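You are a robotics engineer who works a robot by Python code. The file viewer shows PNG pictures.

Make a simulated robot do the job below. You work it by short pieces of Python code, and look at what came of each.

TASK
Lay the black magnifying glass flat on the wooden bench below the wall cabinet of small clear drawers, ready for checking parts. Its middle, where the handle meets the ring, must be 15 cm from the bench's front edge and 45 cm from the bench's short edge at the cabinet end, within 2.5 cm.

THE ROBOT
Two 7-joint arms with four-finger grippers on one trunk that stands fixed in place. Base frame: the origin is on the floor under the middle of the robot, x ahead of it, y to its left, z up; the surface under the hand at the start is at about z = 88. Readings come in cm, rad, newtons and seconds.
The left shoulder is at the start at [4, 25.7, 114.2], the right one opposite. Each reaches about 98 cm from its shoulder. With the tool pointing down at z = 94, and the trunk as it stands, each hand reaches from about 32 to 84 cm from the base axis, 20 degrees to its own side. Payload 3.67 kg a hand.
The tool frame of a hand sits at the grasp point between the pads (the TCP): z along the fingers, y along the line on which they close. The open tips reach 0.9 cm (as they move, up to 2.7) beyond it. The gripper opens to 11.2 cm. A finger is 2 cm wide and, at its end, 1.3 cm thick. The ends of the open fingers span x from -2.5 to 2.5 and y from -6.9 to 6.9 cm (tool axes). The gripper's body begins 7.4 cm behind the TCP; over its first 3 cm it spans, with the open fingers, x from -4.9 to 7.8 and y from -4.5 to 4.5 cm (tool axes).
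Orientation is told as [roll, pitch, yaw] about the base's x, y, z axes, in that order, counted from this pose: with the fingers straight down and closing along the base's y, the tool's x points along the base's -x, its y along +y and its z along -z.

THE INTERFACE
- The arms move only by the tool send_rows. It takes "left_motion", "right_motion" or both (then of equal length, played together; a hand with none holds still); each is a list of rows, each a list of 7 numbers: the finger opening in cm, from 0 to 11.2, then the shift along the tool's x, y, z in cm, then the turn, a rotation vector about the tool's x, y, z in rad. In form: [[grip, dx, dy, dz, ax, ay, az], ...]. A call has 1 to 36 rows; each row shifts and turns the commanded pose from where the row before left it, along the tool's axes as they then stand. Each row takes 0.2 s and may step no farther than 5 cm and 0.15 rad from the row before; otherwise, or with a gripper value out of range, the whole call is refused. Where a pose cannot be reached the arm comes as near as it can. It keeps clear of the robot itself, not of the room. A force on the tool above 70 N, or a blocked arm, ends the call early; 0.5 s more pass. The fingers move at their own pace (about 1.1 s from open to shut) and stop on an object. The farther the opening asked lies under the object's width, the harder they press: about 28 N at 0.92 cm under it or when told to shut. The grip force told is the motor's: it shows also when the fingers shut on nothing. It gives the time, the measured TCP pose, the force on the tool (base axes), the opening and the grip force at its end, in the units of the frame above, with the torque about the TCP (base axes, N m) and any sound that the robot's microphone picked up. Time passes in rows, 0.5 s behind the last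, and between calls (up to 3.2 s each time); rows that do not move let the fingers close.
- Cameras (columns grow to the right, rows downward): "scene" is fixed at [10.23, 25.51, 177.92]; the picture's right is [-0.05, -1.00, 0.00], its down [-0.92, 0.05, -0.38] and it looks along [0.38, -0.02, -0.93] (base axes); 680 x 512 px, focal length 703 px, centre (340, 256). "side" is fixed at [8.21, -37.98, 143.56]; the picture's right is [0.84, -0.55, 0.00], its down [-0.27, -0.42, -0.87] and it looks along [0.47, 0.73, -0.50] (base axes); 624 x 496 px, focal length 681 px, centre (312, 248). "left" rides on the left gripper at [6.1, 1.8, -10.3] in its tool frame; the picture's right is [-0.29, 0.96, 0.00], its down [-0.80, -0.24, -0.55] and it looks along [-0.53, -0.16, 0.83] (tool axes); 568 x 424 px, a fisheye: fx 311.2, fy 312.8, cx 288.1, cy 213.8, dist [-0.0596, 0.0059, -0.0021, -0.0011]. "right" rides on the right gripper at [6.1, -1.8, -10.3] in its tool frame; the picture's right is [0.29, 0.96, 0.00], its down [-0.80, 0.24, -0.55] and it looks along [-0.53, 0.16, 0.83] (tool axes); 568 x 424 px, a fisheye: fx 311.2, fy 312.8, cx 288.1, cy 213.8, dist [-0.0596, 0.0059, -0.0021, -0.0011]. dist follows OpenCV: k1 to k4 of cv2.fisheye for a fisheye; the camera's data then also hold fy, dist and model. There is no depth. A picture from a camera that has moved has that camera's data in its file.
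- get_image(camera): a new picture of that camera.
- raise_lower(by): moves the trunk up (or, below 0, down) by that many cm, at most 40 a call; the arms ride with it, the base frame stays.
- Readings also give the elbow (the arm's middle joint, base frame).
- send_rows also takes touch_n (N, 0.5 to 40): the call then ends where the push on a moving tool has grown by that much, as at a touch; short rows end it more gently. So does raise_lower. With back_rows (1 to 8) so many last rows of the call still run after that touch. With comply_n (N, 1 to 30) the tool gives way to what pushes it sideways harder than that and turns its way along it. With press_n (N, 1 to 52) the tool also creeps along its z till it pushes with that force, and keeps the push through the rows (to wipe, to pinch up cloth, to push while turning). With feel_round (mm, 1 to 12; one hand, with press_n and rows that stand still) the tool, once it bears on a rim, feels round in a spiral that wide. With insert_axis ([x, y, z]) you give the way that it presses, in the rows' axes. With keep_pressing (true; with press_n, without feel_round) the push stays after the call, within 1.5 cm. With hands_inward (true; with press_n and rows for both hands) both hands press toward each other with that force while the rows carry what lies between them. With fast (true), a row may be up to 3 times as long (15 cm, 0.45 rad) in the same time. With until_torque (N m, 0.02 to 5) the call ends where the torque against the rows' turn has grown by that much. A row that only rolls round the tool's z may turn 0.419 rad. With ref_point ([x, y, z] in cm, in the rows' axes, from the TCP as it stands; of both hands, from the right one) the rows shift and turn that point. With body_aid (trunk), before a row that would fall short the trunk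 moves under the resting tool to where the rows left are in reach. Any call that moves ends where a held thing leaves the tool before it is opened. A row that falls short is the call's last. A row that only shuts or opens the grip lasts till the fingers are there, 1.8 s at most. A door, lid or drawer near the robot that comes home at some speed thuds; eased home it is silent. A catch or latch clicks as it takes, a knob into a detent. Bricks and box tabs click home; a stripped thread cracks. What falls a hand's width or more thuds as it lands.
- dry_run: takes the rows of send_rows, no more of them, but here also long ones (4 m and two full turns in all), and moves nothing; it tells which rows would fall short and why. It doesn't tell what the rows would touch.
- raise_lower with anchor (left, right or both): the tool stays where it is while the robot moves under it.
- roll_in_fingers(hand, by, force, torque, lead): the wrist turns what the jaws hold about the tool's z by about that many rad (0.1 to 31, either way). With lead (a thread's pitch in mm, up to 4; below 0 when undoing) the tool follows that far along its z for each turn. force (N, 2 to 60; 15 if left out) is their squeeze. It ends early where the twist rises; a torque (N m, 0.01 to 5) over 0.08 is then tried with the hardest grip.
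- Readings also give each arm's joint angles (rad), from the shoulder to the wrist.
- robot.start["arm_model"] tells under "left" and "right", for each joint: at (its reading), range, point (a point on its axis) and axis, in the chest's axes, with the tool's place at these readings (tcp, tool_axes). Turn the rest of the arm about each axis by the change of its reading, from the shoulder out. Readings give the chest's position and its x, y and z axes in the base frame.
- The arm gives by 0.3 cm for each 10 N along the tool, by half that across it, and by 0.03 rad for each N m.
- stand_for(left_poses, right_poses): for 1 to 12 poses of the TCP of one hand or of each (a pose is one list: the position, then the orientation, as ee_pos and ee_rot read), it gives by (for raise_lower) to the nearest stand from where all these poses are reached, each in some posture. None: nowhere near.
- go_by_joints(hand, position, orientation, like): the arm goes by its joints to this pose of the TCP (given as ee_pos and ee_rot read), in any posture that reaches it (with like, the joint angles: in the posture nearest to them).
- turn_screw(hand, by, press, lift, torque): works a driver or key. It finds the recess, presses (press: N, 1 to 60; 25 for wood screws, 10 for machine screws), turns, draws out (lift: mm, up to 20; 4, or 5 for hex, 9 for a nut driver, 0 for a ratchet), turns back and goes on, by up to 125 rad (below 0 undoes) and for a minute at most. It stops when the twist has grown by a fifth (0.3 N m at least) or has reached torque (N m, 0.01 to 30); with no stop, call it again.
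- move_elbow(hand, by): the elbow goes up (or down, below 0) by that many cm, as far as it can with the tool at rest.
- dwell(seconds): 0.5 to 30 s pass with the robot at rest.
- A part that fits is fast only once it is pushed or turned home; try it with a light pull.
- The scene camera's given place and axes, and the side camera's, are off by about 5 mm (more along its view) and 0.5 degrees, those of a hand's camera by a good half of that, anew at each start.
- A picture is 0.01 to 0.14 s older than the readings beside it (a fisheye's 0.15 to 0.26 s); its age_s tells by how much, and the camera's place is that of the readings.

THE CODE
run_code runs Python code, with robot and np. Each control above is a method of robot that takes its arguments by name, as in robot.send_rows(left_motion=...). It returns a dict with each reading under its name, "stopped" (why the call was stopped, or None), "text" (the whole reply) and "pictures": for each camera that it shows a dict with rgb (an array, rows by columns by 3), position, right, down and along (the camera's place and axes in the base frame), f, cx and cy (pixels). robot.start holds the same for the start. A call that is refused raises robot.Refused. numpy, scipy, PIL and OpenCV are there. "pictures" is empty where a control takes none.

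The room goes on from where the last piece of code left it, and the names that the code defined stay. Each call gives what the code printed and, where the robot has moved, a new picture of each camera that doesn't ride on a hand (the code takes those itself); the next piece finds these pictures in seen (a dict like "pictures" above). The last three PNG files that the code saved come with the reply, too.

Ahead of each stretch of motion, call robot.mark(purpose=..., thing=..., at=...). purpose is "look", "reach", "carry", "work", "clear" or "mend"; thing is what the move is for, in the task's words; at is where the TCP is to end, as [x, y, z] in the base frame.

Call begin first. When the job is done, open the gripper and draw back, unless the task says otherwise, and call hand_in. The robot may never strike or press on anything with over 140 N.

Request:
begin()

```text
The code runs in /workdir/runs/start0.
t: 0.0
left_ee_pos: [50.42, 49.67, 115.67]
left_ee_rot: [0.0, 0.001, 0.002]
left_force: [-0.8, -1.2, 0.2]
left_moment: [-0.02, 0.01, 0.02]
left_gripper_width: 11.2
left_grasp_force: 0.1
left_joint angles: [-0.241, 2.047, 0.464, 1.607, 2.044, -1.724, 0.244]
left_elbow: [10.87, 56.05, 130.69]
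right_ee_pos: [50.66, -2.72, 118.19]
right_ee_rot: [0.001, 0.001, -0.003]
right_force: [0.2, 0.6, -1.1]
right_moment: [0.01, 0.0, -0.03]
right_gripper_width: 11.22
right_grasp_force: 0.0
right_joint angles: [1.808, 0.393, -1.218, 1.569, -1.333, 2.002, -1.873]
right_elbow: [36.33, -36.38, 122.98]
trunk travel left (down, up): [-26.2, 25.1]
chest position: [0.54, 0.15, 114.2]
chest axes: [[1.0, 0.0, -0.0043], [0.0, 1.0, -0.0018], [0.0043, 0.0018, 1.0]]
at 0 s; pictures: scene, side
```

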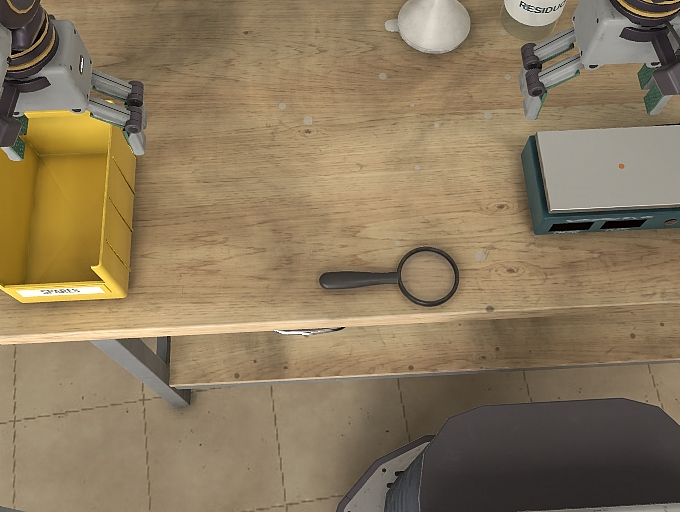

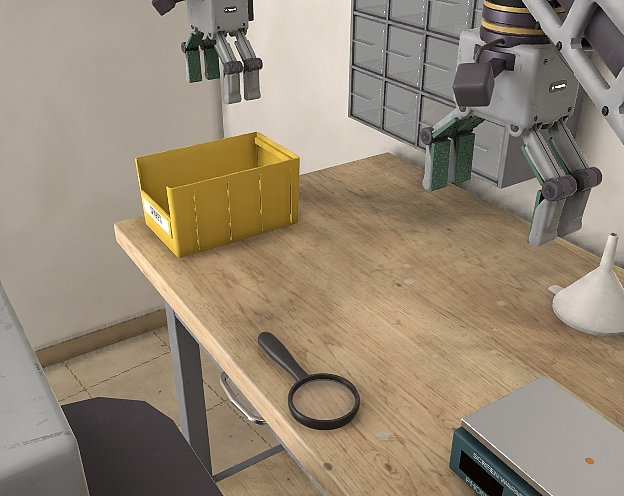

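```python
from PIL import Image
import cv2
print(robot.start.keys())
P={}
for c in ['scene','side','left','right']:
    r=robot.get_image(camera=c)
    P[c]=r['pictures'][c]
    print(c,{k:v for k,v in P[c].items() if k!='rgb'})
for c in ['left','right']:
    Image.fromarray(P[c]['rgb']).resize((1136,848),Image.LANCZOS).save(c+'.png')
Image.fromarray(P['side']['rgb']).resize((1248,992),Image.LANCZOS).save('side.png')
print(robot.start['arm_model'])
```

```text
dict_keys(['stopped', 'text', 't', 'left_ee_pos', 'left_ee_rot', 'left_force', 'left_moment', 'left_gripper_width', 'left_grasp_force', 'left_joint angles', 'left_elbow', 'right_ee_pos', 'right_ee_rot', 'right_force', 'right_moment', 'right_gripper_width', 'right_grasp_force', 'right_joint angles', 'right_elbow', 'trunk travel left (down, up)', 'chest position', 'chest axes', 'pictures', 'arm_model'])
scene {'position': array([ 10.23,  25.51, 177.92]), 'right': array([-0.0493, -0.9988,  0.    ]), 'down': array([-0.9249,  0.0457, -0.3774]), 'along': array([ 0.377 , -0.0186, -0.926 ]), 'f': 703.4, 'cx': 340.0, 'cy': 256.0, 'age_s': 0.032}
side {'position': array([  8.21, -37.98, 143.56]), 'right': array([ 0.8374, -0.5465,  0.    ]), 'down': array([-0.2714, -0.4159, -0.868 ]), 'along': array([ 0.4744,  0.7269, -0.4966]), 'f': 681.4, 'cx': 312.0, 'cy': 248.0, 'age_s': 0.02}
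left {'position': array([ 44.15,  51.77, 125.92]), 'right': array([ 0.2876,  0.9578, -0.0014]), 'down': array([ 0.7988, -0.239 ,  0.5522]), 'along': array([ 0.5286, -0.1599, -0.8338]), 'f': 311.2, 'cx': 288.1, 'cy': 213.8, 'fy': 312.8, 'dist': array([-0.0596,  0.0059, -0.0021, -0.0011]), 'model': 'fisheye', 'age_s': 0.168}
right {'position': array([ 44.75,  -4.5 , 128.63]), 'right': array([-2.887e-01,  9.575e-01, -3.000e-04]), 'down': array([0.7978, 0.2408, 0.5527]), 'along': array([ 0.5293,  0.1593, -0.8334]), 'f': 311.2, 'cx': 288.1, 'cy': 213.8, 'fy': 312.8, 'dist': array([-0.0596,  0.0059, -0.0021, -0.0011]), 'model': 'fisheye', 'age_s': 0.201}
{'left': {'at': [-0.24016, 2.0471, 0.46391, 1.60832, 2.04378, -1.72508, 0.24417], 'range': [[-1.15192, 2.96706], [-0.40143, 2.56563], [-2.56563, 2.56563], [0.03491, 2.51327], [-2.86234, 2.86234], [-2.00713, 2.00713], [-3.00197, 3.00197]], 'point': [[3.51, 17.91, 0.14], [3.51, 25.45, 0.15], [4.64, 34.81, 4.87], [10.39, 55.99, 16.45], [23.1, 55.79, 19.97], [49.12, 49.31, 24.33], [49.16, 49.32, 18.83]], 'axis': [[0.0, -1.0, -0.0018], [0.9723, 0.0004, -0.2336], [-0.1071, -0.8879, -0.4474], [0.2494, 0.4116, -0.8766], [-0.9578, 0.2386, -0.1605], [-0.241, -0.9705, -0.0047], [-0.0079, -0.0028, 1.0]], 'slides': [False, False, False, False, False, False, False], 'tcp': [49.29, 49.37, 2.18], 'tool_axes': [[-1.0, -0.0007, -0.0079], [-0.0008, 1.0, 0.0028], [0.0079, 0.0028, -1.0]]}, 'right': {'at': [1.80746, 0.39287, -1.21911, 1.56957, -1.33378, 2.00154, -1.87291], 'range': [[-1.15192, 2.96706], [-0.40143, 2.56563], [-2.56563, 2.56563], [0.03491, 2.51327], [-2.86234, 2.86234], [-2.00713, 2.00713], [-3.00197, 3.00197]], 'point': [[3.51, -18.31, 0.08], [3.51, -25.86, 0.06], [12.97, -29.9, 2.38], [35.9, -36.52, 9.15], [42.23, -26.7, 15.25], [49.51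, -3.17, 26.72], [49.55, -3.15, 21.22]], 'axis': [[0.0, -1.0, -0.0018], [0.2386, 0.0017, -0.9711], [0.8971, -0.3833, 0.2197], [-0.3521, -0.3198, 0.8796], [0.268, 0.866, 0.4221], [-0.9544, 0.2985, -0.0064], [0.0077, 0.0029, -1.0]], 'slides': [False, False, False, False, False, False, False], 'tcp': [49.68, -3.1, 4.57], 'tool_axes': [[-1.0, 0.0009, -0.0077], [0.0009, 1.0, 0.0029], [0.0077, 0.0029, -1.0]]}}
at 0 s; pictures: left.png, right.png, side.png
```

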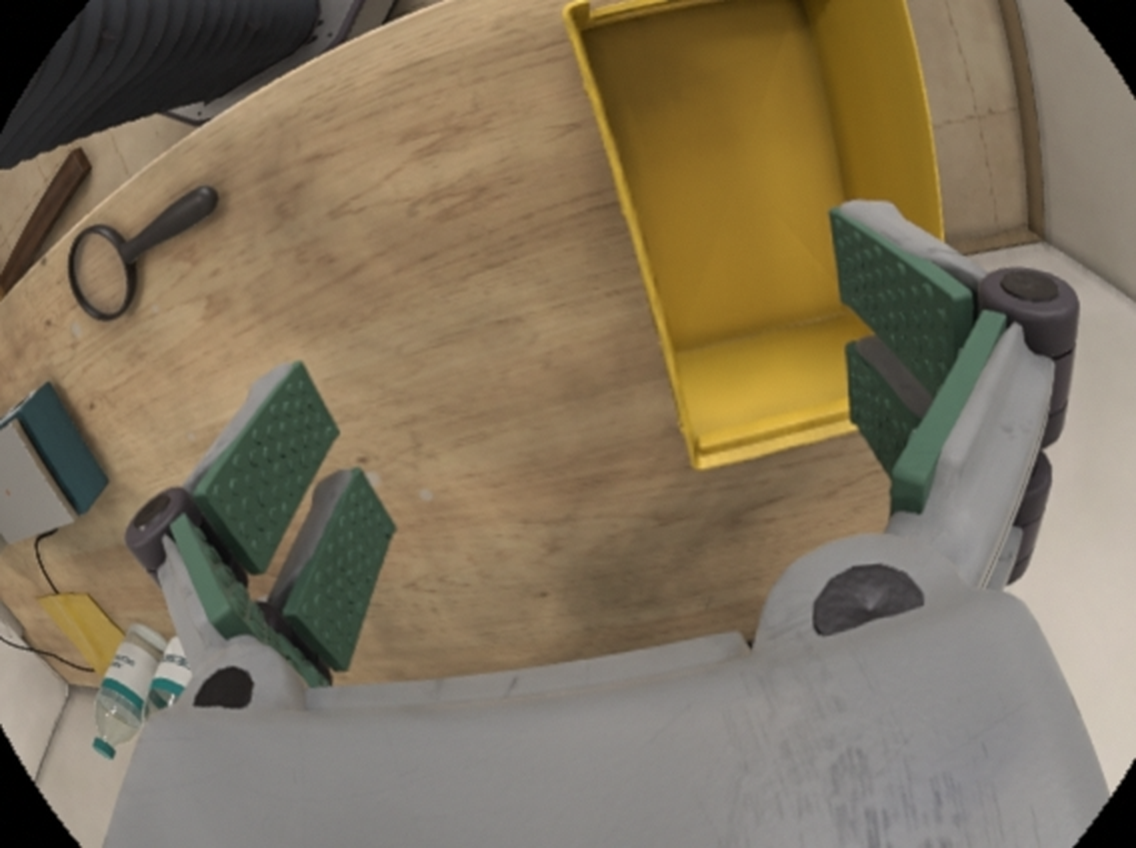

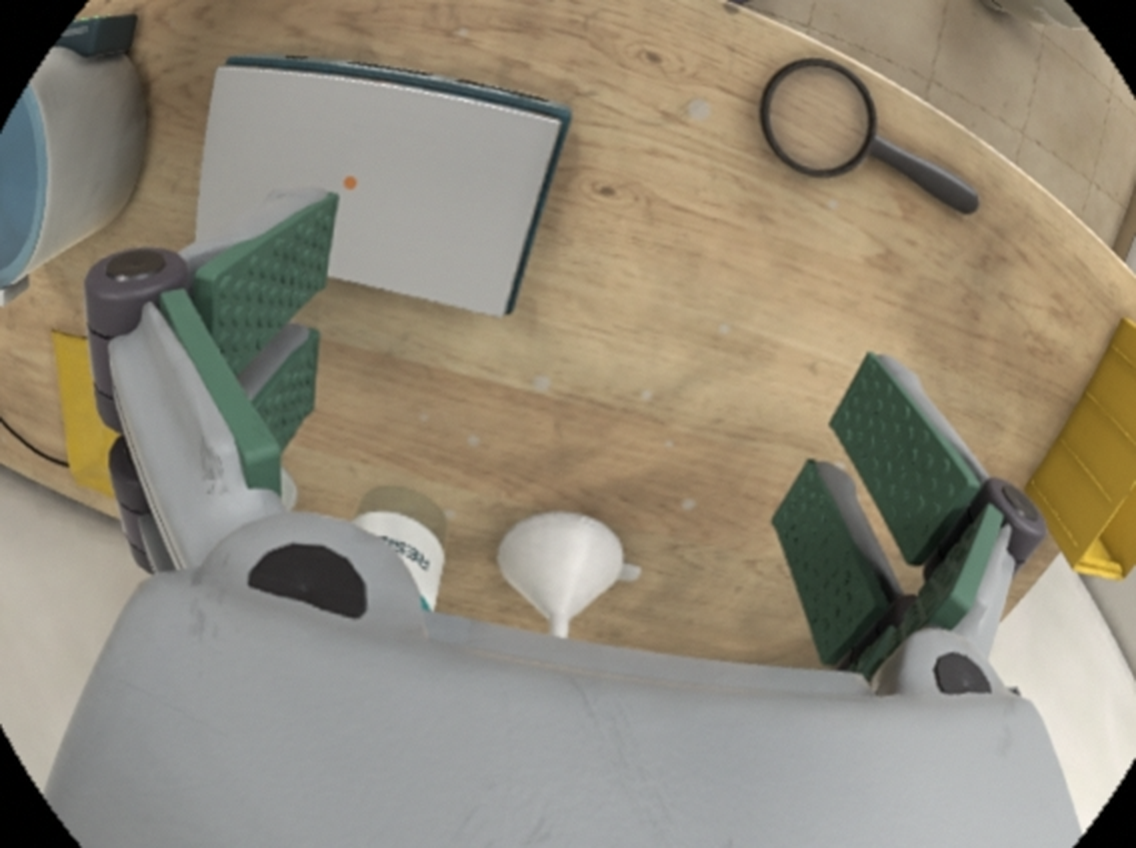

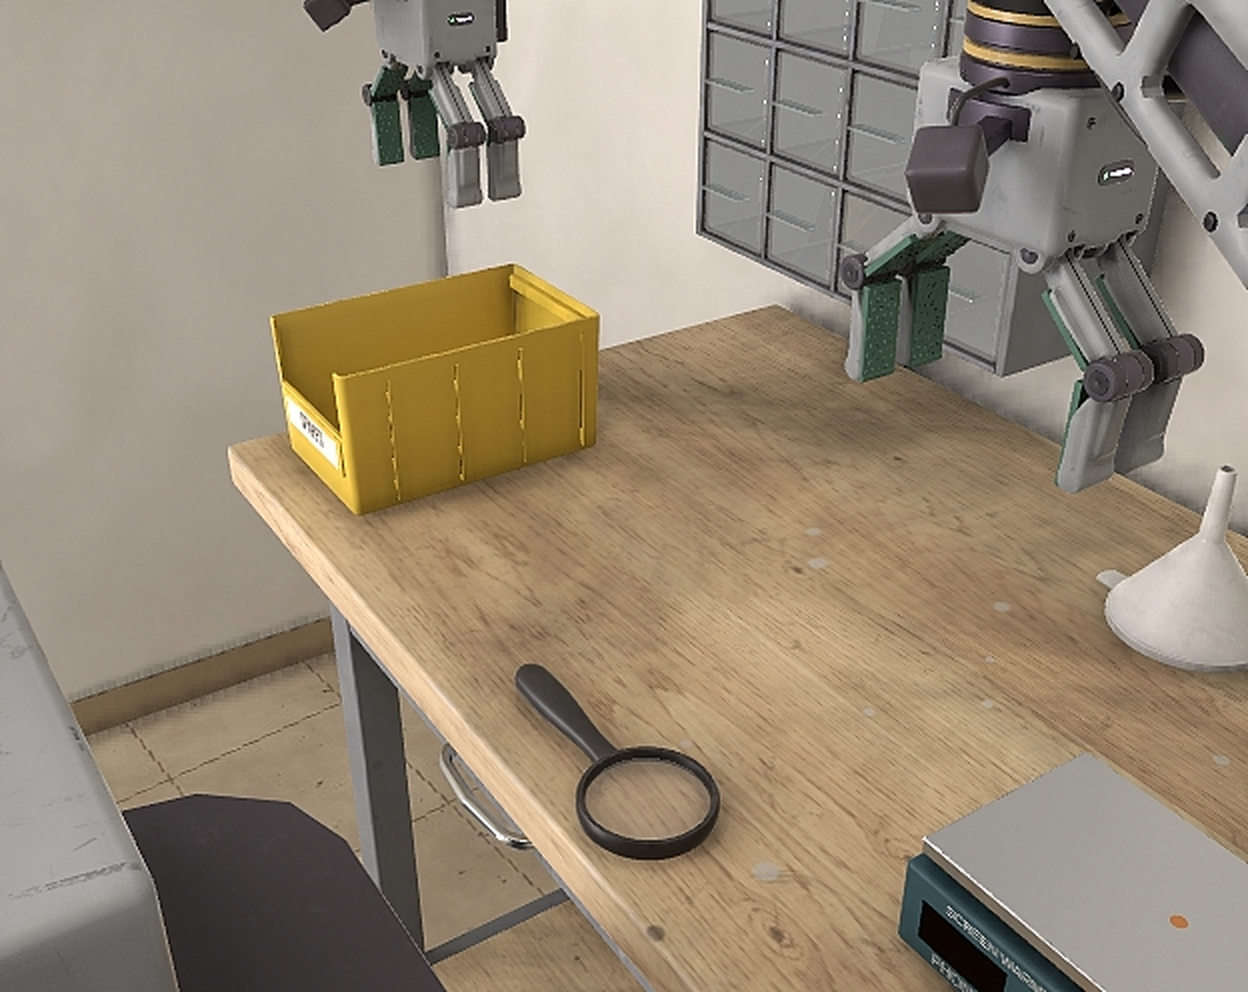

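```python
def ray(p,u,v):
    if p.get('model')=='fisheye':
        K=np.array([[p['f'],0,p['cx']],[0,p['fy'],p['cy']],[0,0,1]],float)
        xy=cv2.fisheye.undistortPoints(np.array([[[u,v]]],float),K,np.array(p['dist'],float))[0,0]
    else:
        xy=np.array([(u-p['cx'])/p['f'],(v-p['cy'])/p['f']])
    d=p['right']*xy[0]+p['down']*xy[1]+p['along']
    return np.array(p['position'],float),d/np.linalg.norm(d)
def onz(p,u,v,z):
    o,d=ray(p,u,v); return o+d*(z-o[2])/d[2]
def proj(p,X):
    X=np.atleast_2d(X)-p['position']
    c=np.stack([X@p['right'],X@p['down'],X@p['along']],-1)
    if p.get('model')=='fisheye':
        r=np.hypot(c[:,0],c[:,1]); th=np.arctan2(r,c[:,2]); k=p['dist']
        td=th*(1+k[0]*th**2+k[1]*th**4+k[2]*th**6+k[3]*th**8)
        return np.stack([p['cx']+p['f']*td*c[:,0]/(r+1e-12),p['cy']+p['fy']*td*c[:,1]/(r+1e-12)],-1)
    return np.stack([p['cx']+p['f']*c[:,0]/c[:,2],p['cy']+p['f']*c[:,1]/c[:,2]],-1)
def tri(obs):
    A=np.zeros((3,3));b=np.zeros(3)
    R=[ray(*o) for o in obs]
    for o,d in R:
        M=np.eye(3)-np.outer(d,d);A+=M;b+=M@o
    X=np.linalg.solve(A,b)
    return X,[round(float(np.linalg.norm(np.cross(X-o,d))),2) for o,d in R]
def crop(p,box,s,name):
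    im=Image.fromarray(p['rgb']).crop(box); im=im.resize((im.width*s,im.height*s),Image.BICUBIC); im.save(name)
def ortho(p,z,x0,x1,y0,y1,s=10,grid=True):
    xs=x1-(np.arange(int((x1-x0)*s))+.5)/s; ys=y1-(np.arange(int((y1-y0)*s))+.5)/s
    Xg,Yg=np.meshgrid(xs,ys,indexing='ij')
    uv=proj(p,np.stack([Xg.ravel(),Yg.ravel(),np.full(Xg.size,z)],-1)).reshape(*Xg.shape,2).astype(np.float32)
    im=cv2.remap(p['rgb'],uv[...,0],uv[...,1],cv2.INTER_CUBIC).copy()
    if grid:
        for x in range(int(np.ceil(x0/10))*10,int(x1)+1,10):
            r=int((x1-x)*s); cv2.line(im,(0,r),(im.shape[1],r),(0,0,255),1); cv2.putText(im,str(x),(2,r-2),0,.4,(255,0,0),1)
        for y in range(int(np.ceil(y0/10))*10,int(y1)+1,10):
            c=int((y1-y)*s); cv2.line(im,(c,0),(c,im.shape[0]),(0,0,255),1); cv2.putText(im,str(y),(c+2,12),0,.4,(255,0,0),1)
    return im
S,D,L,R=P['scene'],P['side'],P['left'],P['right']
print('spot',tri([(S,483,255),(D,383,436.5),(R,349.5,54.5)]))
print('spot2',tri([(S,308,120.5),(D,409,281.5)]))
print('spot3',tri([(S,282,106),(D,407,265.5),(L,212.5,247)]))
print('spot4',tri([(S,383,76),(D,501,303.5),(R,344,252)]))
print('spot5',tri([(S,487.5,115.5),(D,610.5,380.5),(R,271.5,192)]))
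print('knot',tri([(S,490,309),(D,328,466.5),(R,366,3)]))
print('orange',tri([(S,621.5,166.5),(D,589.5,461),(R,175,91.5)]))
for n,p in [('scene',S),('side',D),('left',L)]:
    Image.fromarray(ortho(p,88,25,105,-10,90)).save('o_'+n+'.png')
```

```text
spot (array([45.20187188,  3.89572319, 88.16379203]), [0.71, 0.34, 0.41])
spot2 (array([68.97881933, 27.5074324 , 87.46260012]), [0.3, 0.3])
spot3 (array([71.23565653, 30.99506452, 87.88157873]), [0.54, 0.24, 0.34])
spot4 (array([76.31875725, 15.54944766, 87.29159988]), [0.51, 0.27, 0.42])
spot5 (array([71.16434502, -1.43151782, 86.13074777]), [1.65, 4.31, 2.7])
knot (array([37.51787092,  3.73025277, 88.1571018 ]), [0.7, 0.21, 0.53])
orange (array([ 54.16768238, -14.55717702,  95.57732249]), [0.65, 0.23, 0.53])
at 0 s; pictures: o_scene.png, o_side.png, o_left.png
```

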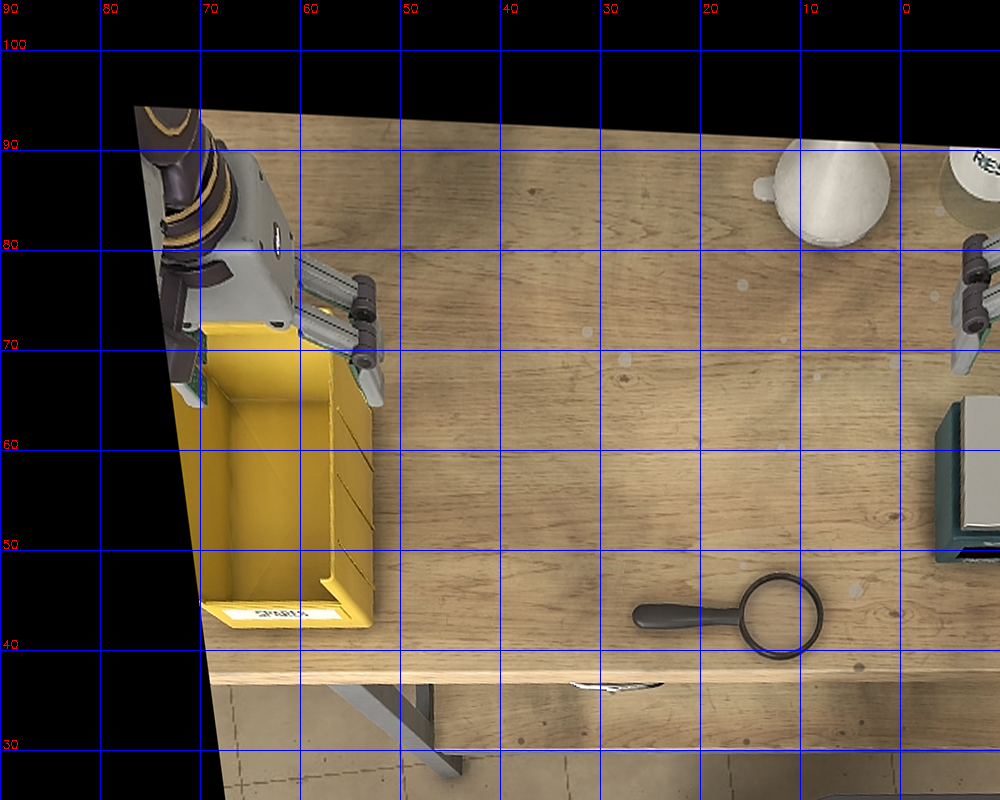

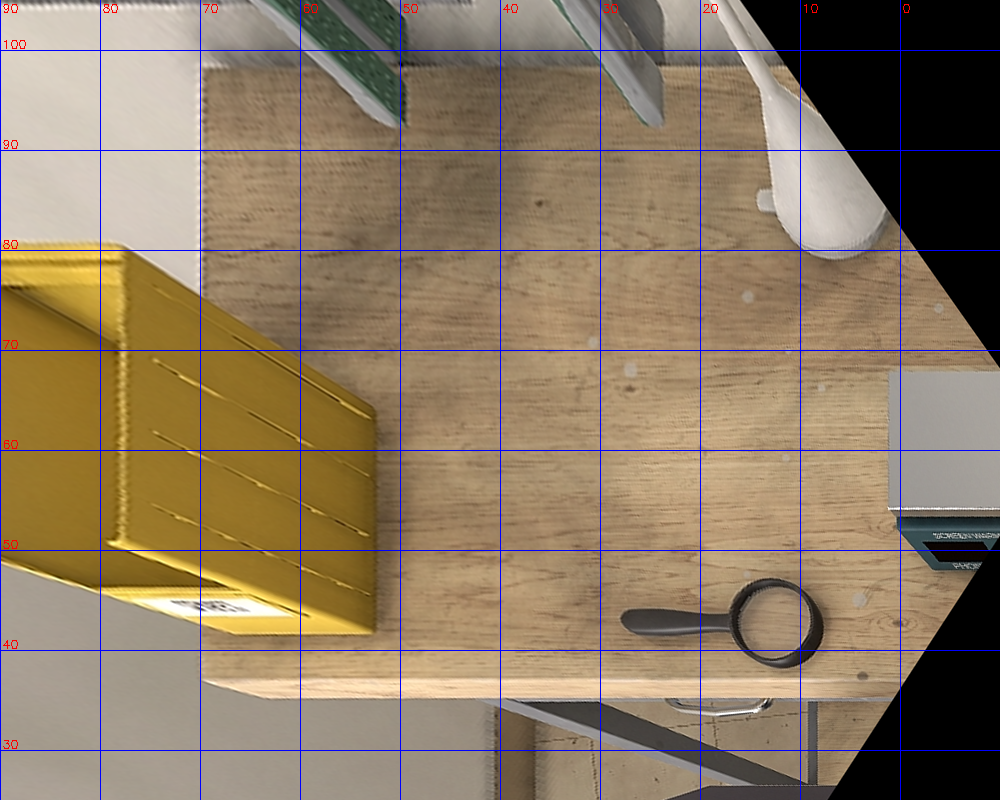

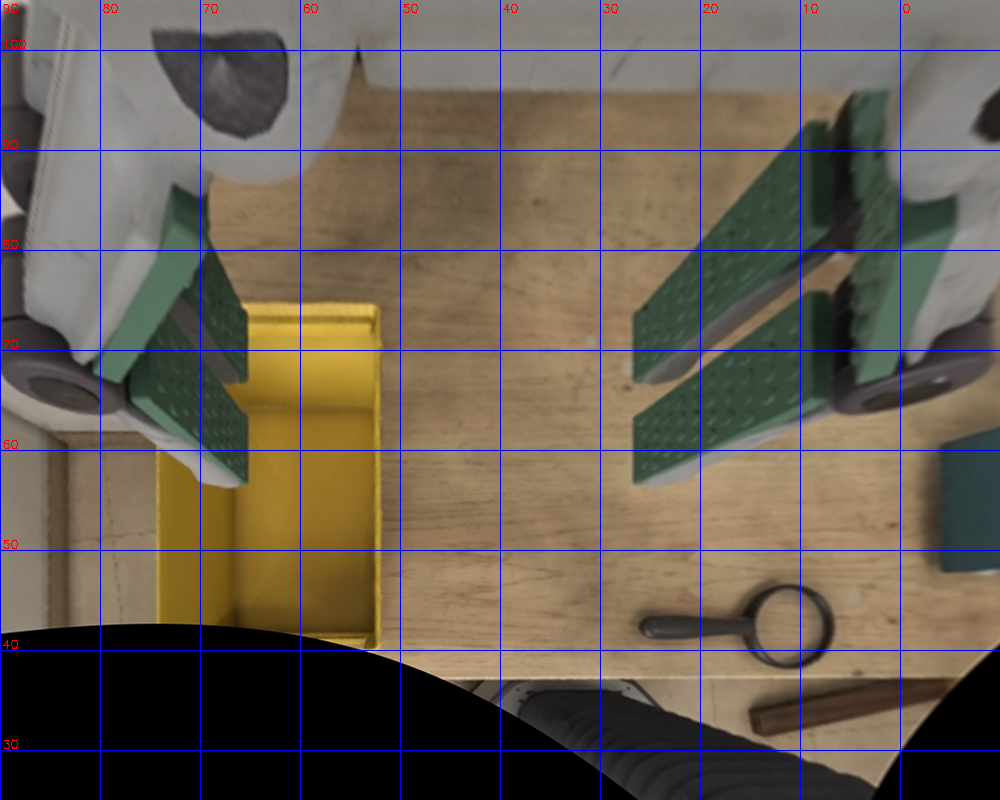

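```python
ims=[ortho(p,88.9,35,50,5,30,s=24) for p in (S,D,L,R)]
Image.fromarray(np.vstack([np.hstack(ims[:2]),np.hstack(ims[2:])])).save('o4.png')
crop(D,(240,315,380,445),8,'cD.png')
crop(D,(90,130,420,290),4,'cE.png')
from scipy.spatial.transform import Rotation as Rot
R0=np.diag([-1.,1,-1])
def Rm(rpy): return Rot.from_euler('xyz',rpy).as_matrix()@R0
def rows_from(p0,Ra,poses):
    out=[];p=np.array(p0,float);Rc=Ra
    for g,q,Rq in poses:
        out.append([float(g)]+list(map(float,Rc.T@(np.array(q)-p)))+list(map(float,Rot.from_matrix(Rc.T@Rq).as_rotvec())))
        p=np.array(q,float);Rc=Rq
    return out
st=robot.start
for yaw in (np.pi/2,-np.pi/2):
    rows=rows_from(st['left_ee_pos'],Rm(st['left_ee_rot']),[(6,[42.6,20.5,100],Rm([0,0,yaw])),(6,[42.6,20.5,91],Rm([0,0,yaw])),(6,[42.6,20.5,95],Rm([0,0,yaw])),(6,[52.2,29.2,95],Rm([0,0,yaw])),(6,[52.2,29.2,91],Rm([0,0,yaw])),(6,[52.2,29.2,108],Rm([0,0,yaw]))])
    print(yaw,robot.dry_run(left_motion=rows)['text'])
```

```text
1.5707963267948966 every row is in reach
-1.5707963267948966 every row is in reach
at 0 s; pictures: scene, side, o4.png, cD.png, cE.png
```

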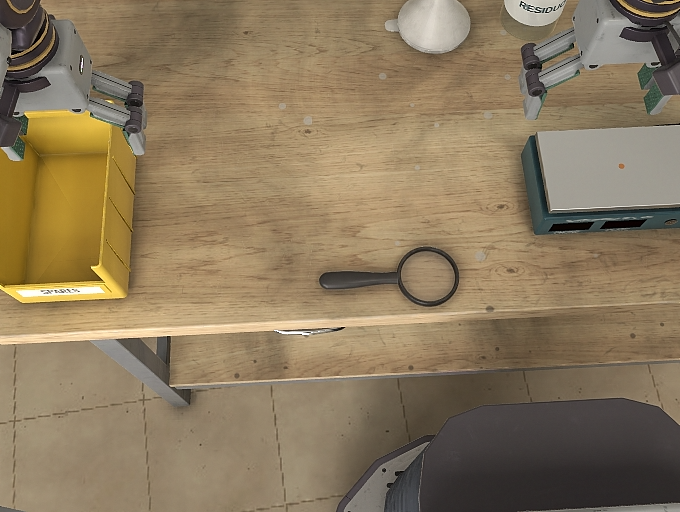

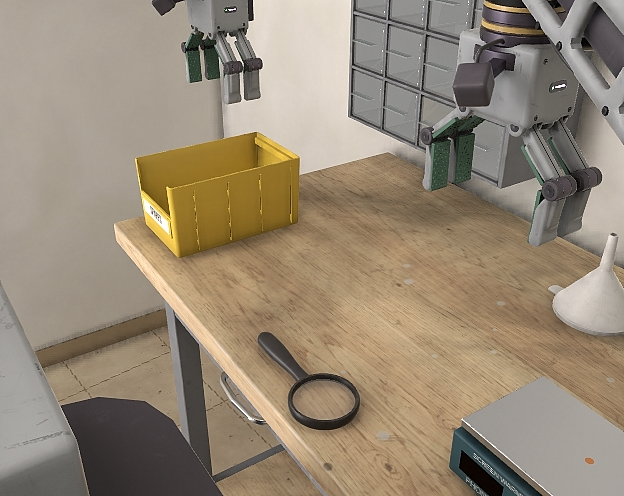

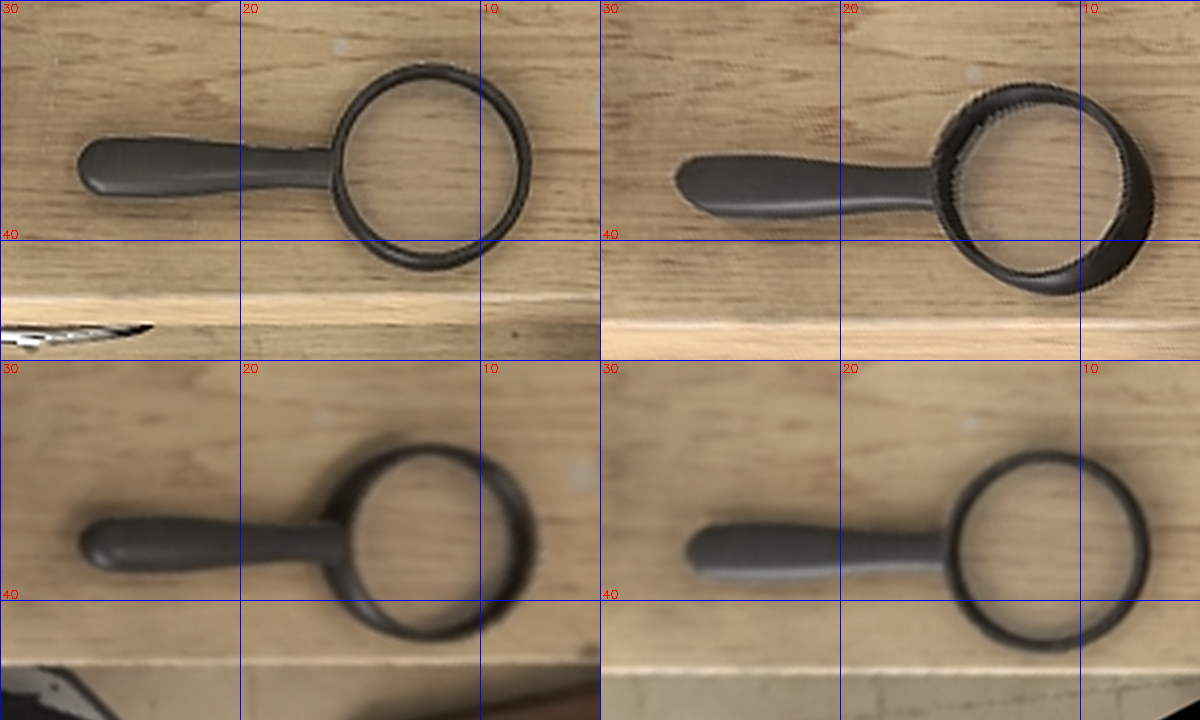

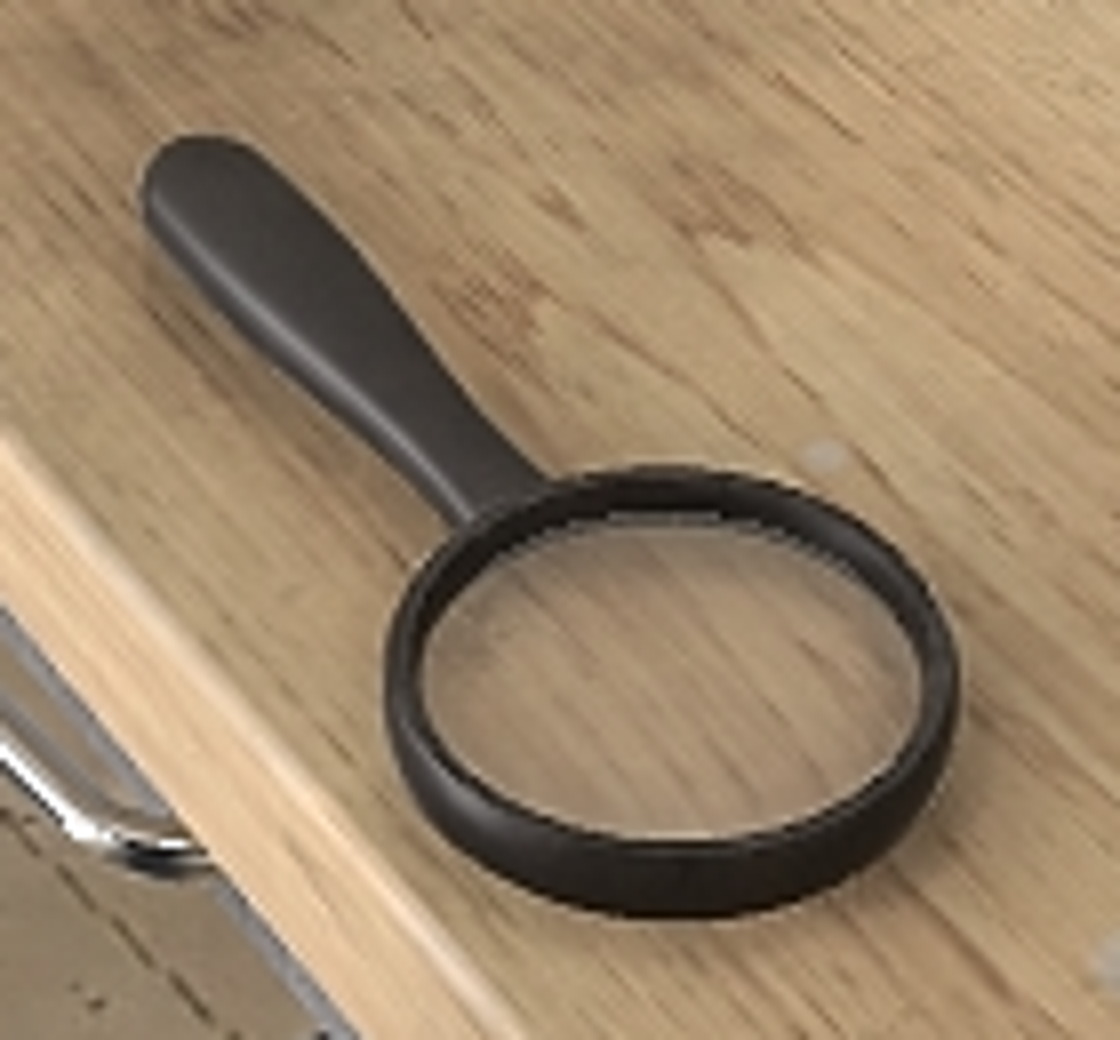

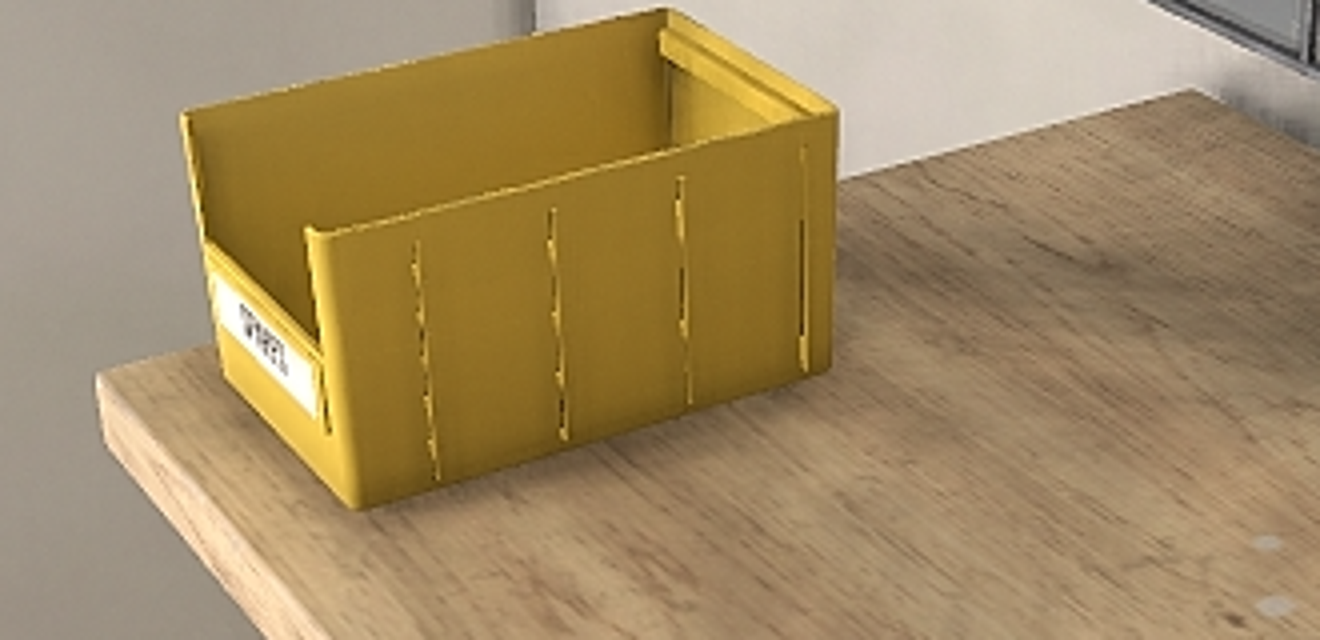

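```python
def bez(pts,t):
    pts=[np.array(p,float) for p in pts]
    while len(pts)>1: pts=[a*(1-t)+b*t for a,b in zip(pts[:-1],pts[1:])]
    return pts[0]
sm=lambda t:t*t*(3-2*t)
p0=np.array(st['left_ee_pos']);pe=np.array([42.3,19.2,96.5])
N=17;poses=[]
for i in range(1,N+1):
    t=sm(i/N)
    poses.append((11.2+(5.0-11.2)*min(1,i/12),bez([p0,[42.3,19.2,110],pe],t),Rm([0,0,-np.pi/2*t])))
rows=rows_from(p0,Rm(st['left_ee_rot']),poses)
a=np.array(rows);print(np.linalg.norm(a[:,1:4],axis=1).max(),np.linalg.norm(a[:,4:],axis=1).max())
dr=robot.dry_run(left_motion=rows)['text'];print(dr)
if 'every row' in dr:
    robot.mark(purpose='reach',thing='black magnifying glass',at=[42.3,19.2,90.9])
    r=robot.send_rows(left_motion=rows);print(r['text'])
    cmdp,cmdR=pe.copy(),Rm([0,0,-np.pi/2])
    L1=robot.get_image(camera='left')['pictures']['left']
    Image.fromarray(L1['rgb']).resize((1136,848),Image.LANCZOS).save('left.png')
    Image.fromarray(np.hstack([ortho(L1,88.7,30,60,3,33,s=20),ortho(L,88.7,30,60,3,33,s=20)])).save('o.png')
```

```text
3.845840505488577 0.13843981467579713
every row is in reach
t: 4.5
left_ee_pos: [42.03, 19.3, 96.7]
left_ee_rot: [0.0, 0.0, -1.575]
left_force: [-0.1, 0.2, 0.3]
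left_moment: [0.02, -0.03, 0.0]
left_gripper_width: 5.01
left_grasp_force: 0.0
left_joint angles: [-0.649, 2.285, 0.737, 2.251, 1.983, -1.199, -0.503]
left_elbow: [20.65, 50.52, 132.58]
right_ee_pos: [50.69, -2.71, 118.16]
right_ee_rot: [-0.001, 0.001, -0.003]
right_force: [0.1, -0.1, -0.3]
right_moment: [0.01, -0.04, -0.01]
right_gripper_width: 11.22
right_grasp_force: 0.1
right_joint angles: [1.808, 0.389, -1.22, 1.566, -1.333, 2.002, -1.873]
right_elbow: [36.44, -36.1, 123.12]
left joints allow a turn about the tool's z of: [2.443, -3.665]
trunk travel left (down, up): [-26.2, 25.1]
chest position: [0.46, 0.1, 114.15]
chest axes: [[1.0, 0.0, -0.0044], [0.0, 1.0, -0.0008], [0.0044, 0.0008, 1.0]]
at 5 s; pictures: scene, side, left.png, o.png
```

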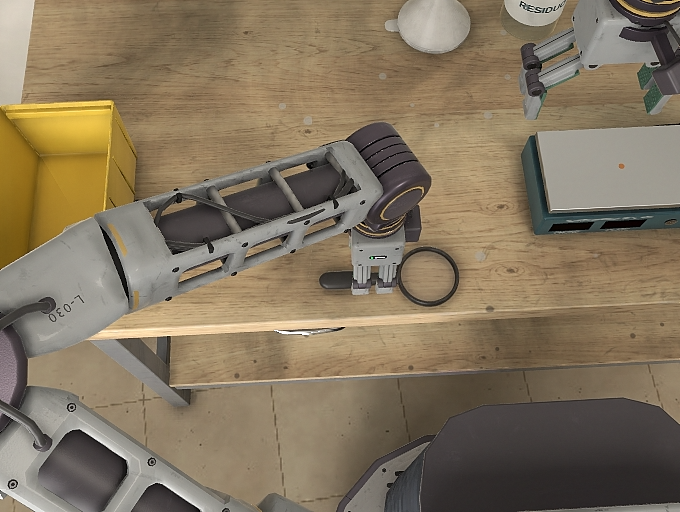

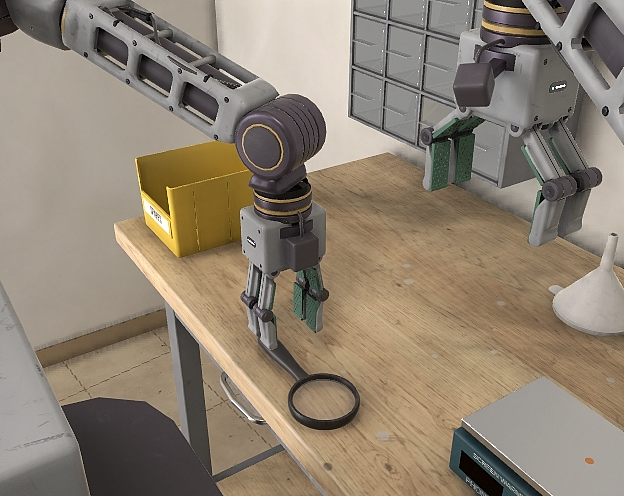

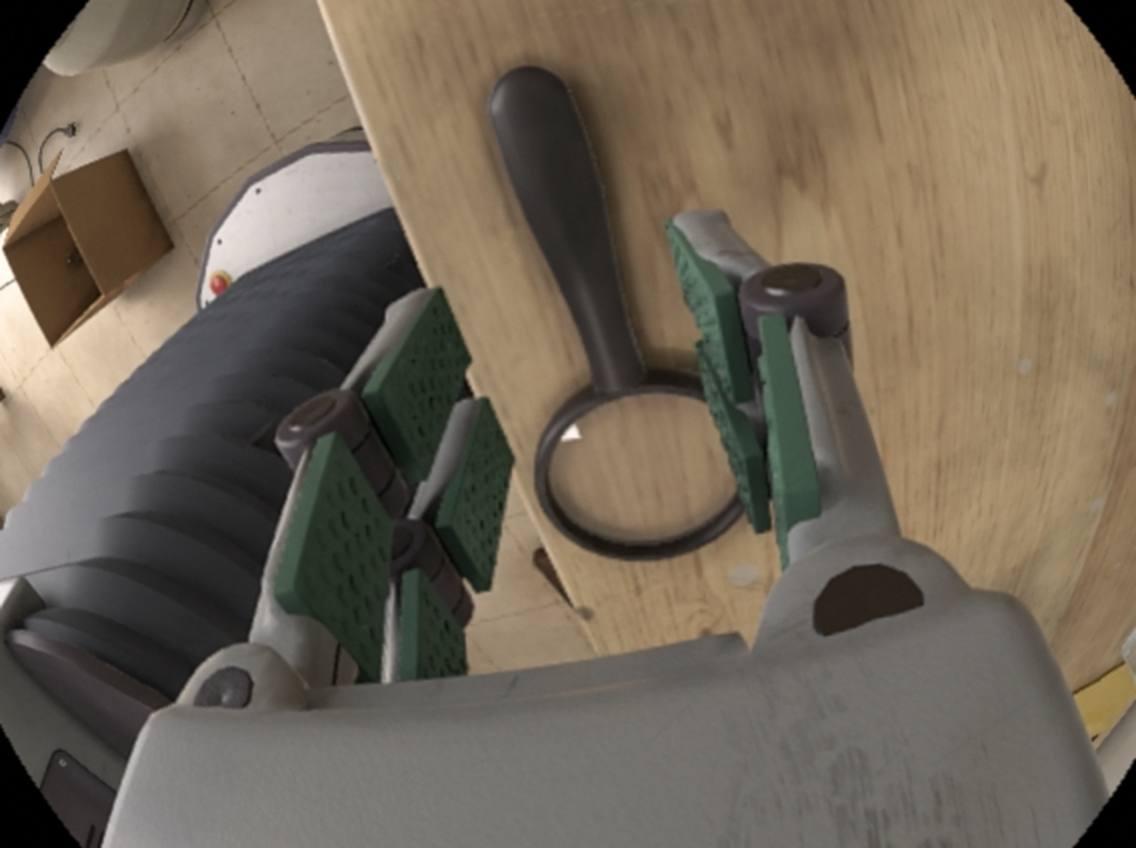

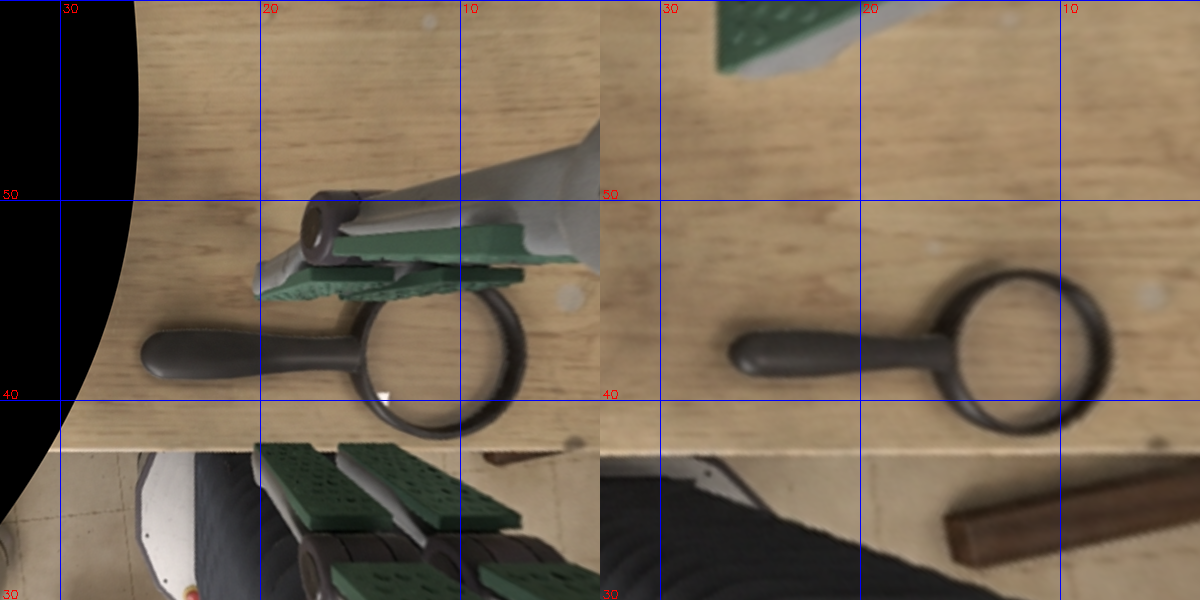

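```python
rr=robot.get_image(camera='left');L1=rr['pictures']['left'];print(rr.get('left_ee_pos'),L1['position'])
S1=seen['scene']
from scipy.optimize import least_squares
cams={'S':S,'D':D,'L':L,'R':R,'L1':L1}
x0,x1,y0,y1,s=34,94,-14,72,6
def hp(im):
    g=cv2.cvtColor(im,cv2.COLOR_RGB2GRAY).astype(np.float32)
    return cv2.GaussianBlur(g,(0,0),1.0)-cv2.GaussianBlur(g,(0,0),7)
O={k:ortho(p,88,x0,x1,y0,y1,s,False) for k,p in cams.items()}
def wood(im):
    f=cv2.GaussianBlur(im,(0,0),1.5).astype(float);return (f[...,0]>f[...,2]*1.08)&(f[...,0]<f[...,2]*2.2)&(f[...,0]>60)&(f[...,0]>f[...,1])
H={k:hp(v) for k,v in O.items()};W={k:wood(v) for k,v in O.items()}
pts=[];h=18;m=12
for r_ in range(h+m+10,H['S'].shape[0]-h-m,14):
  for c_ in range(h+m,H['S'].shape[1]-h-m,14):
    if W['S'][r_-h-4:r_+h+5,c_-h-4:c_+h+5].mean()<.995: continue
    T=H['S'][r_-h:r_+h+1,c_-h:c_+h+1]
    XY=lambda r,c:np.array([x1-(r+.5)/s,y1-(c+.5)/s,88])
    ob={'S':proj(S,XY(r_,c_))[0]}
    for k in ['D','L','R','L1']:
        if W[k][r_-h-8:r_+h+m,c_-h-8:c_+h+m].mean()<.99: continue
        M=cv2.matchTemplate(H[k][r_-h-m:r_+h+m+1,c_-h-m:c_+h+m+1],T,cv2.TM_CCOEFF_NORMED)
        _,mx,_,(cx,cy)=cv2.minMaxLoc(M)
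        if mx<.72 or cx in(0,2*m) or cy in (0,2*m): continue
        sub=lambda a,b,c:.5*(a-c)/(a-2*b+c)
        ob[k]=proj(cams[k],XY(r_+cy-m+sub(*M[cy-1:cy+2,cx]),c_+cx-m+sub(*M[cy,cx-1:cx+2])))[0]
    if len(ob)>1: pts.append(ob)
print(len(pts),{k:sum(k in o for o in pts) for k in cams})
idx={'S':0,'D':1,'L':2,'L1':2,'R':3}
def corr(p,e):
    A=np.stack([p['right'],p['down'],p['along']],1);q=dict(p)
    q['position']=p['position']+A@e[:3];B=A@Rot.from_rotvec(e[3:]).as_matrix()
    q['right'],q['down'],q['along']=B.T;return q
loc={k:np.array([np.linalg.solve(np.stack([p['right'],p['down'],p['along']],1),ray(p,*o[k])[1]) if k in o else [np.nan]*3 for o in pts]) for k,p in cams.items()}
sig=np.array([.3,.3,.6,.005,.005,.005]*2+[.17,.17,.3,.003,.003,.003]*2)
def res(v):
    z=v[0];E=v[1:].reshape(4,6);X=[]
    for k,p in cams.items():
        q=corr(p,E[idx[k]]);d=loc[k]@np.stack([q['right'],q['down'],q['along']])
        X.append((q['position']+d*((z-q['position'][2])/d[:,2:3]))[:,:2])
    X=np.array(X);e=(X-np.nanmean(X,0)).ravel()
    return np.r_[e[~np.isnan(e)]/.15,v[1:]/sig]
sol=least_squares(res,np.r_[88,np.zeros(24)],loss='soft_l1',x_scale=np.r_[.3,sig])
zt=sol.x[0];E=sol.x[1:].reshape(4,6)
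print('z',zt,'+-',np.sqrt(np.linalg.inv(sol.jac.T@sol.jac)[0,0]),'rms',np.std(sol.fun[:-24])*.15);print(E.round(3))
Image.fromarray(np.hstack([ortho(corr(S1,E[0]),zt,30,100,0,75,s=9),ortho(corr(D,E[1]),zt,30,100,0,75,s=9)])).save('o.png')
ims=[ortho(corr(cams[k],E[idx[k]]),zt+.7,35,50,5,30,s=24) for k in ('S','D','L1','R')]
Image.fromarray(np.vstack([np.hstack(ims[:2]),np.hstack(ims[2:])])).save('o4.png')
Dc=corr(D,E[1]);print('corners',onz(Dc,90+98/4-.5,130+376/4-.5,zt),onz(Dc,90+1192/4-.5,130+88/4-.5,zt))
```

```text
None [ 43.86  25.4  106.75]
386 {'S': 386, 'D': 336, 'L': 205, 'R': 189, 'L1': 25}
z 88.16640971113702 +- 0.2056675045219791 rms 0.03369807695920134
[[ 0.268  0.308 -0.214 -0.005  0.004  0.004]
 [-0.057 -0.029 -0.39   0.001  0.001  0.   ]
 [-0.076 -0.031 -0.189 -0.002 -0.007 -0.002]
 [ 0.065 -0.019  0.1   -0.004  0.002 -0.003]]
corners [36.94447288 69.43988463 88.16640971] [98.41407987 69.77691327 88.16640971]
at 5 s; pictures: o.png, o4.png
```

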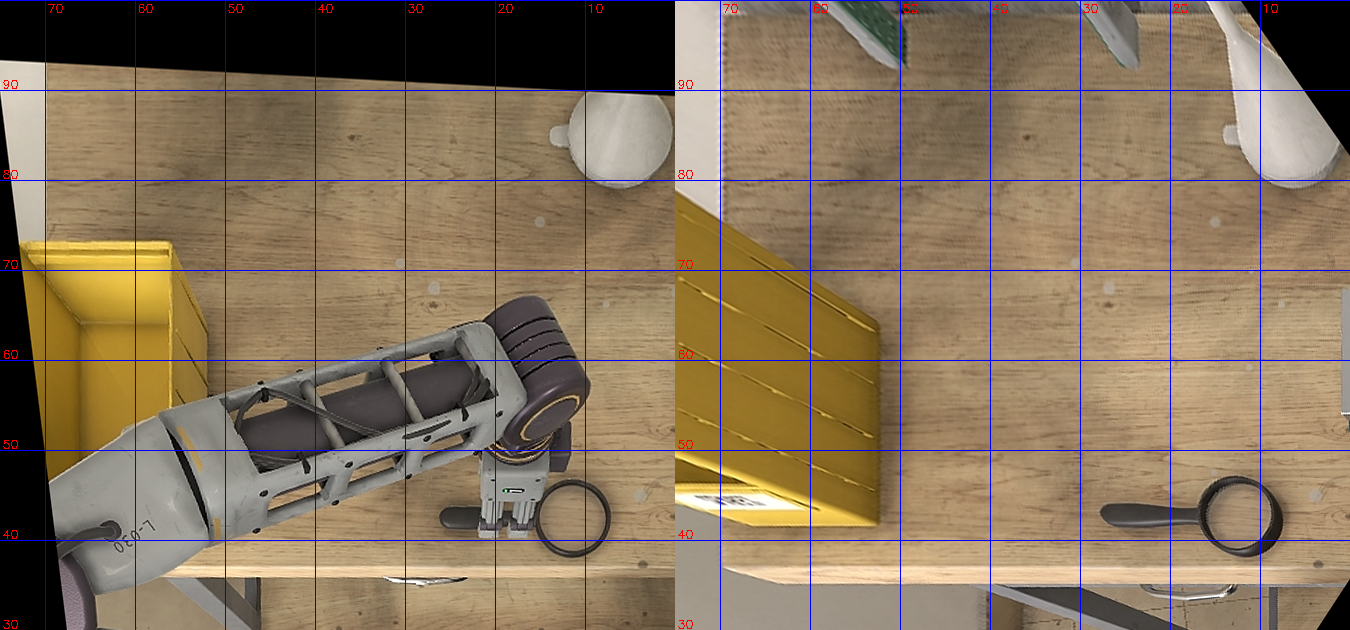

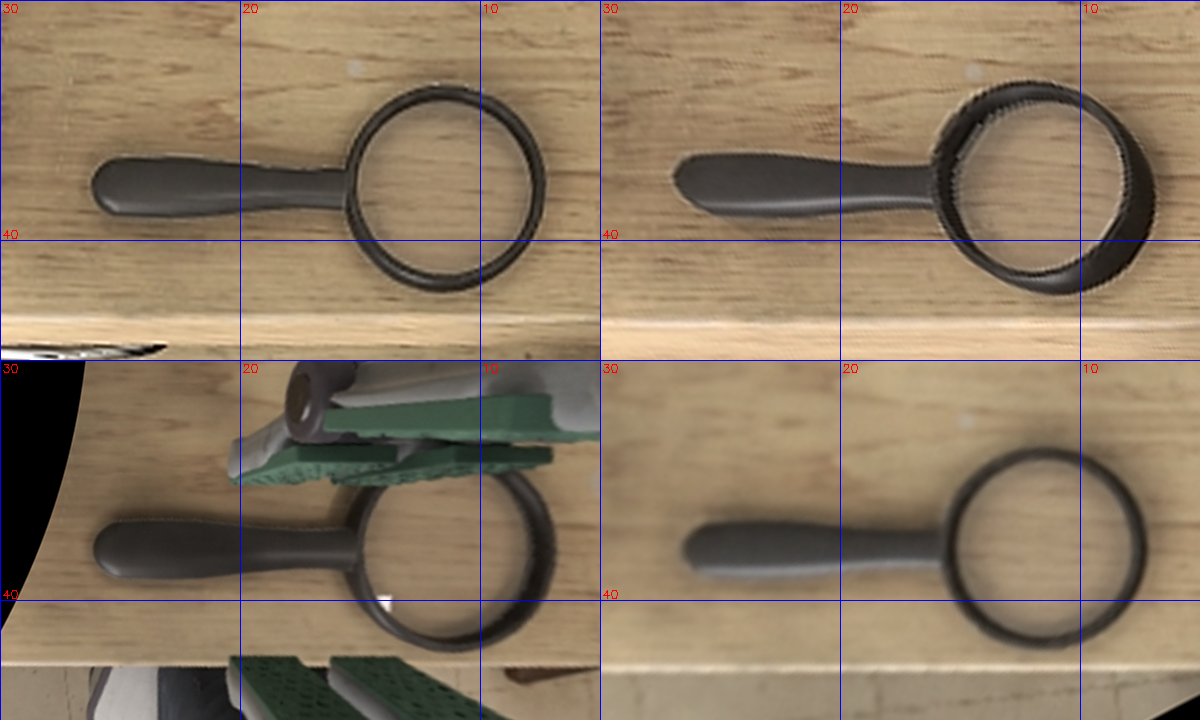

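```python
Rg=Rm([0,0,-np.pi/2])
p0=np.array(r['left_ee_pos']);pg=np.array([42.15,19.0,91.05])
rows=rows_from(p0,Rg,[(5.0,p0+(pg-p0)*t,Rg) for t in (.25,.5,.75,.92,1)])
robot.mark(purpose='reach',thing='black magnifying glass',at=pg.tolist())
r=robot.send_rows(left_motion=rows,touch_n=5);print(r['stopped'],r['left_ee_pos'],r['left_force'])
if r['stopped'] is None:
    r=robot.send_rows(left_motion=[[0,0,0,0,0,0,0]]);print(r['text'])
L2=robot.get_image(camera='left')['pictures']['left']
Image.fromarray(L2['rgb']).resize((1136,848),Image.LANCZOS).save('left.png')
crop(robot.get_image(camera='side')['pictures']['side'],(220,280,380,445),6,'cD.png')
```

```text
None [42.13, 18.87, 91.06] [-0.9, 0.4, -0.1]
t: 8.1
left_ee_pos: [42.11, 18.83, 91.05]
left_ee_rot: [-0.003, 0.0, -1.574]
left_force: [-0.5, 0.2, 0.2]
left_mean force: [0.08, 0.14, -0.25]
left_moment: [0.01, 0.0, 0.0]
left_gripper_width: 2.36
left_grasp_force: 28.0
left_joint angles: [-0.757, 2.327, 0.695, 2.255, 1.874, -1.089, -0.449]
left_elbow: [23.22, 49.82, 131.21]
right_ee_pos: [50.69, -2.71, 118.16]
right_ee_rot: [-0.001, 0.001, -0.003]
right_force: [0.5, 0.6, 0.6]
right_mean force: [0.06, -0.19, -0.18]
right_moment: [0.01, 0.0, 0.01]
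right_gripper_width: 11.22
right_grasp_force: 0.1
right_joint angles: [1.808, 0.389, -1.22, 1.566, -1.333, 2.004, -1.873]
right_elbow: [36.44, -36.1, 123.12]
left joints allow a turn about the tool's z of: [2.618, -3.491]
trunk travel left (down, up): [-26.2, 25.1]
chest position: [0.47, 0.1, 114.1]
chest axes: [[1.0, 0.0, -0.0045], [0.0, 1.0, -0.0008], [0.0045, 0.0008, 1.0]]
at 8 s; pictures: scene, side, left.png, cD.png
```

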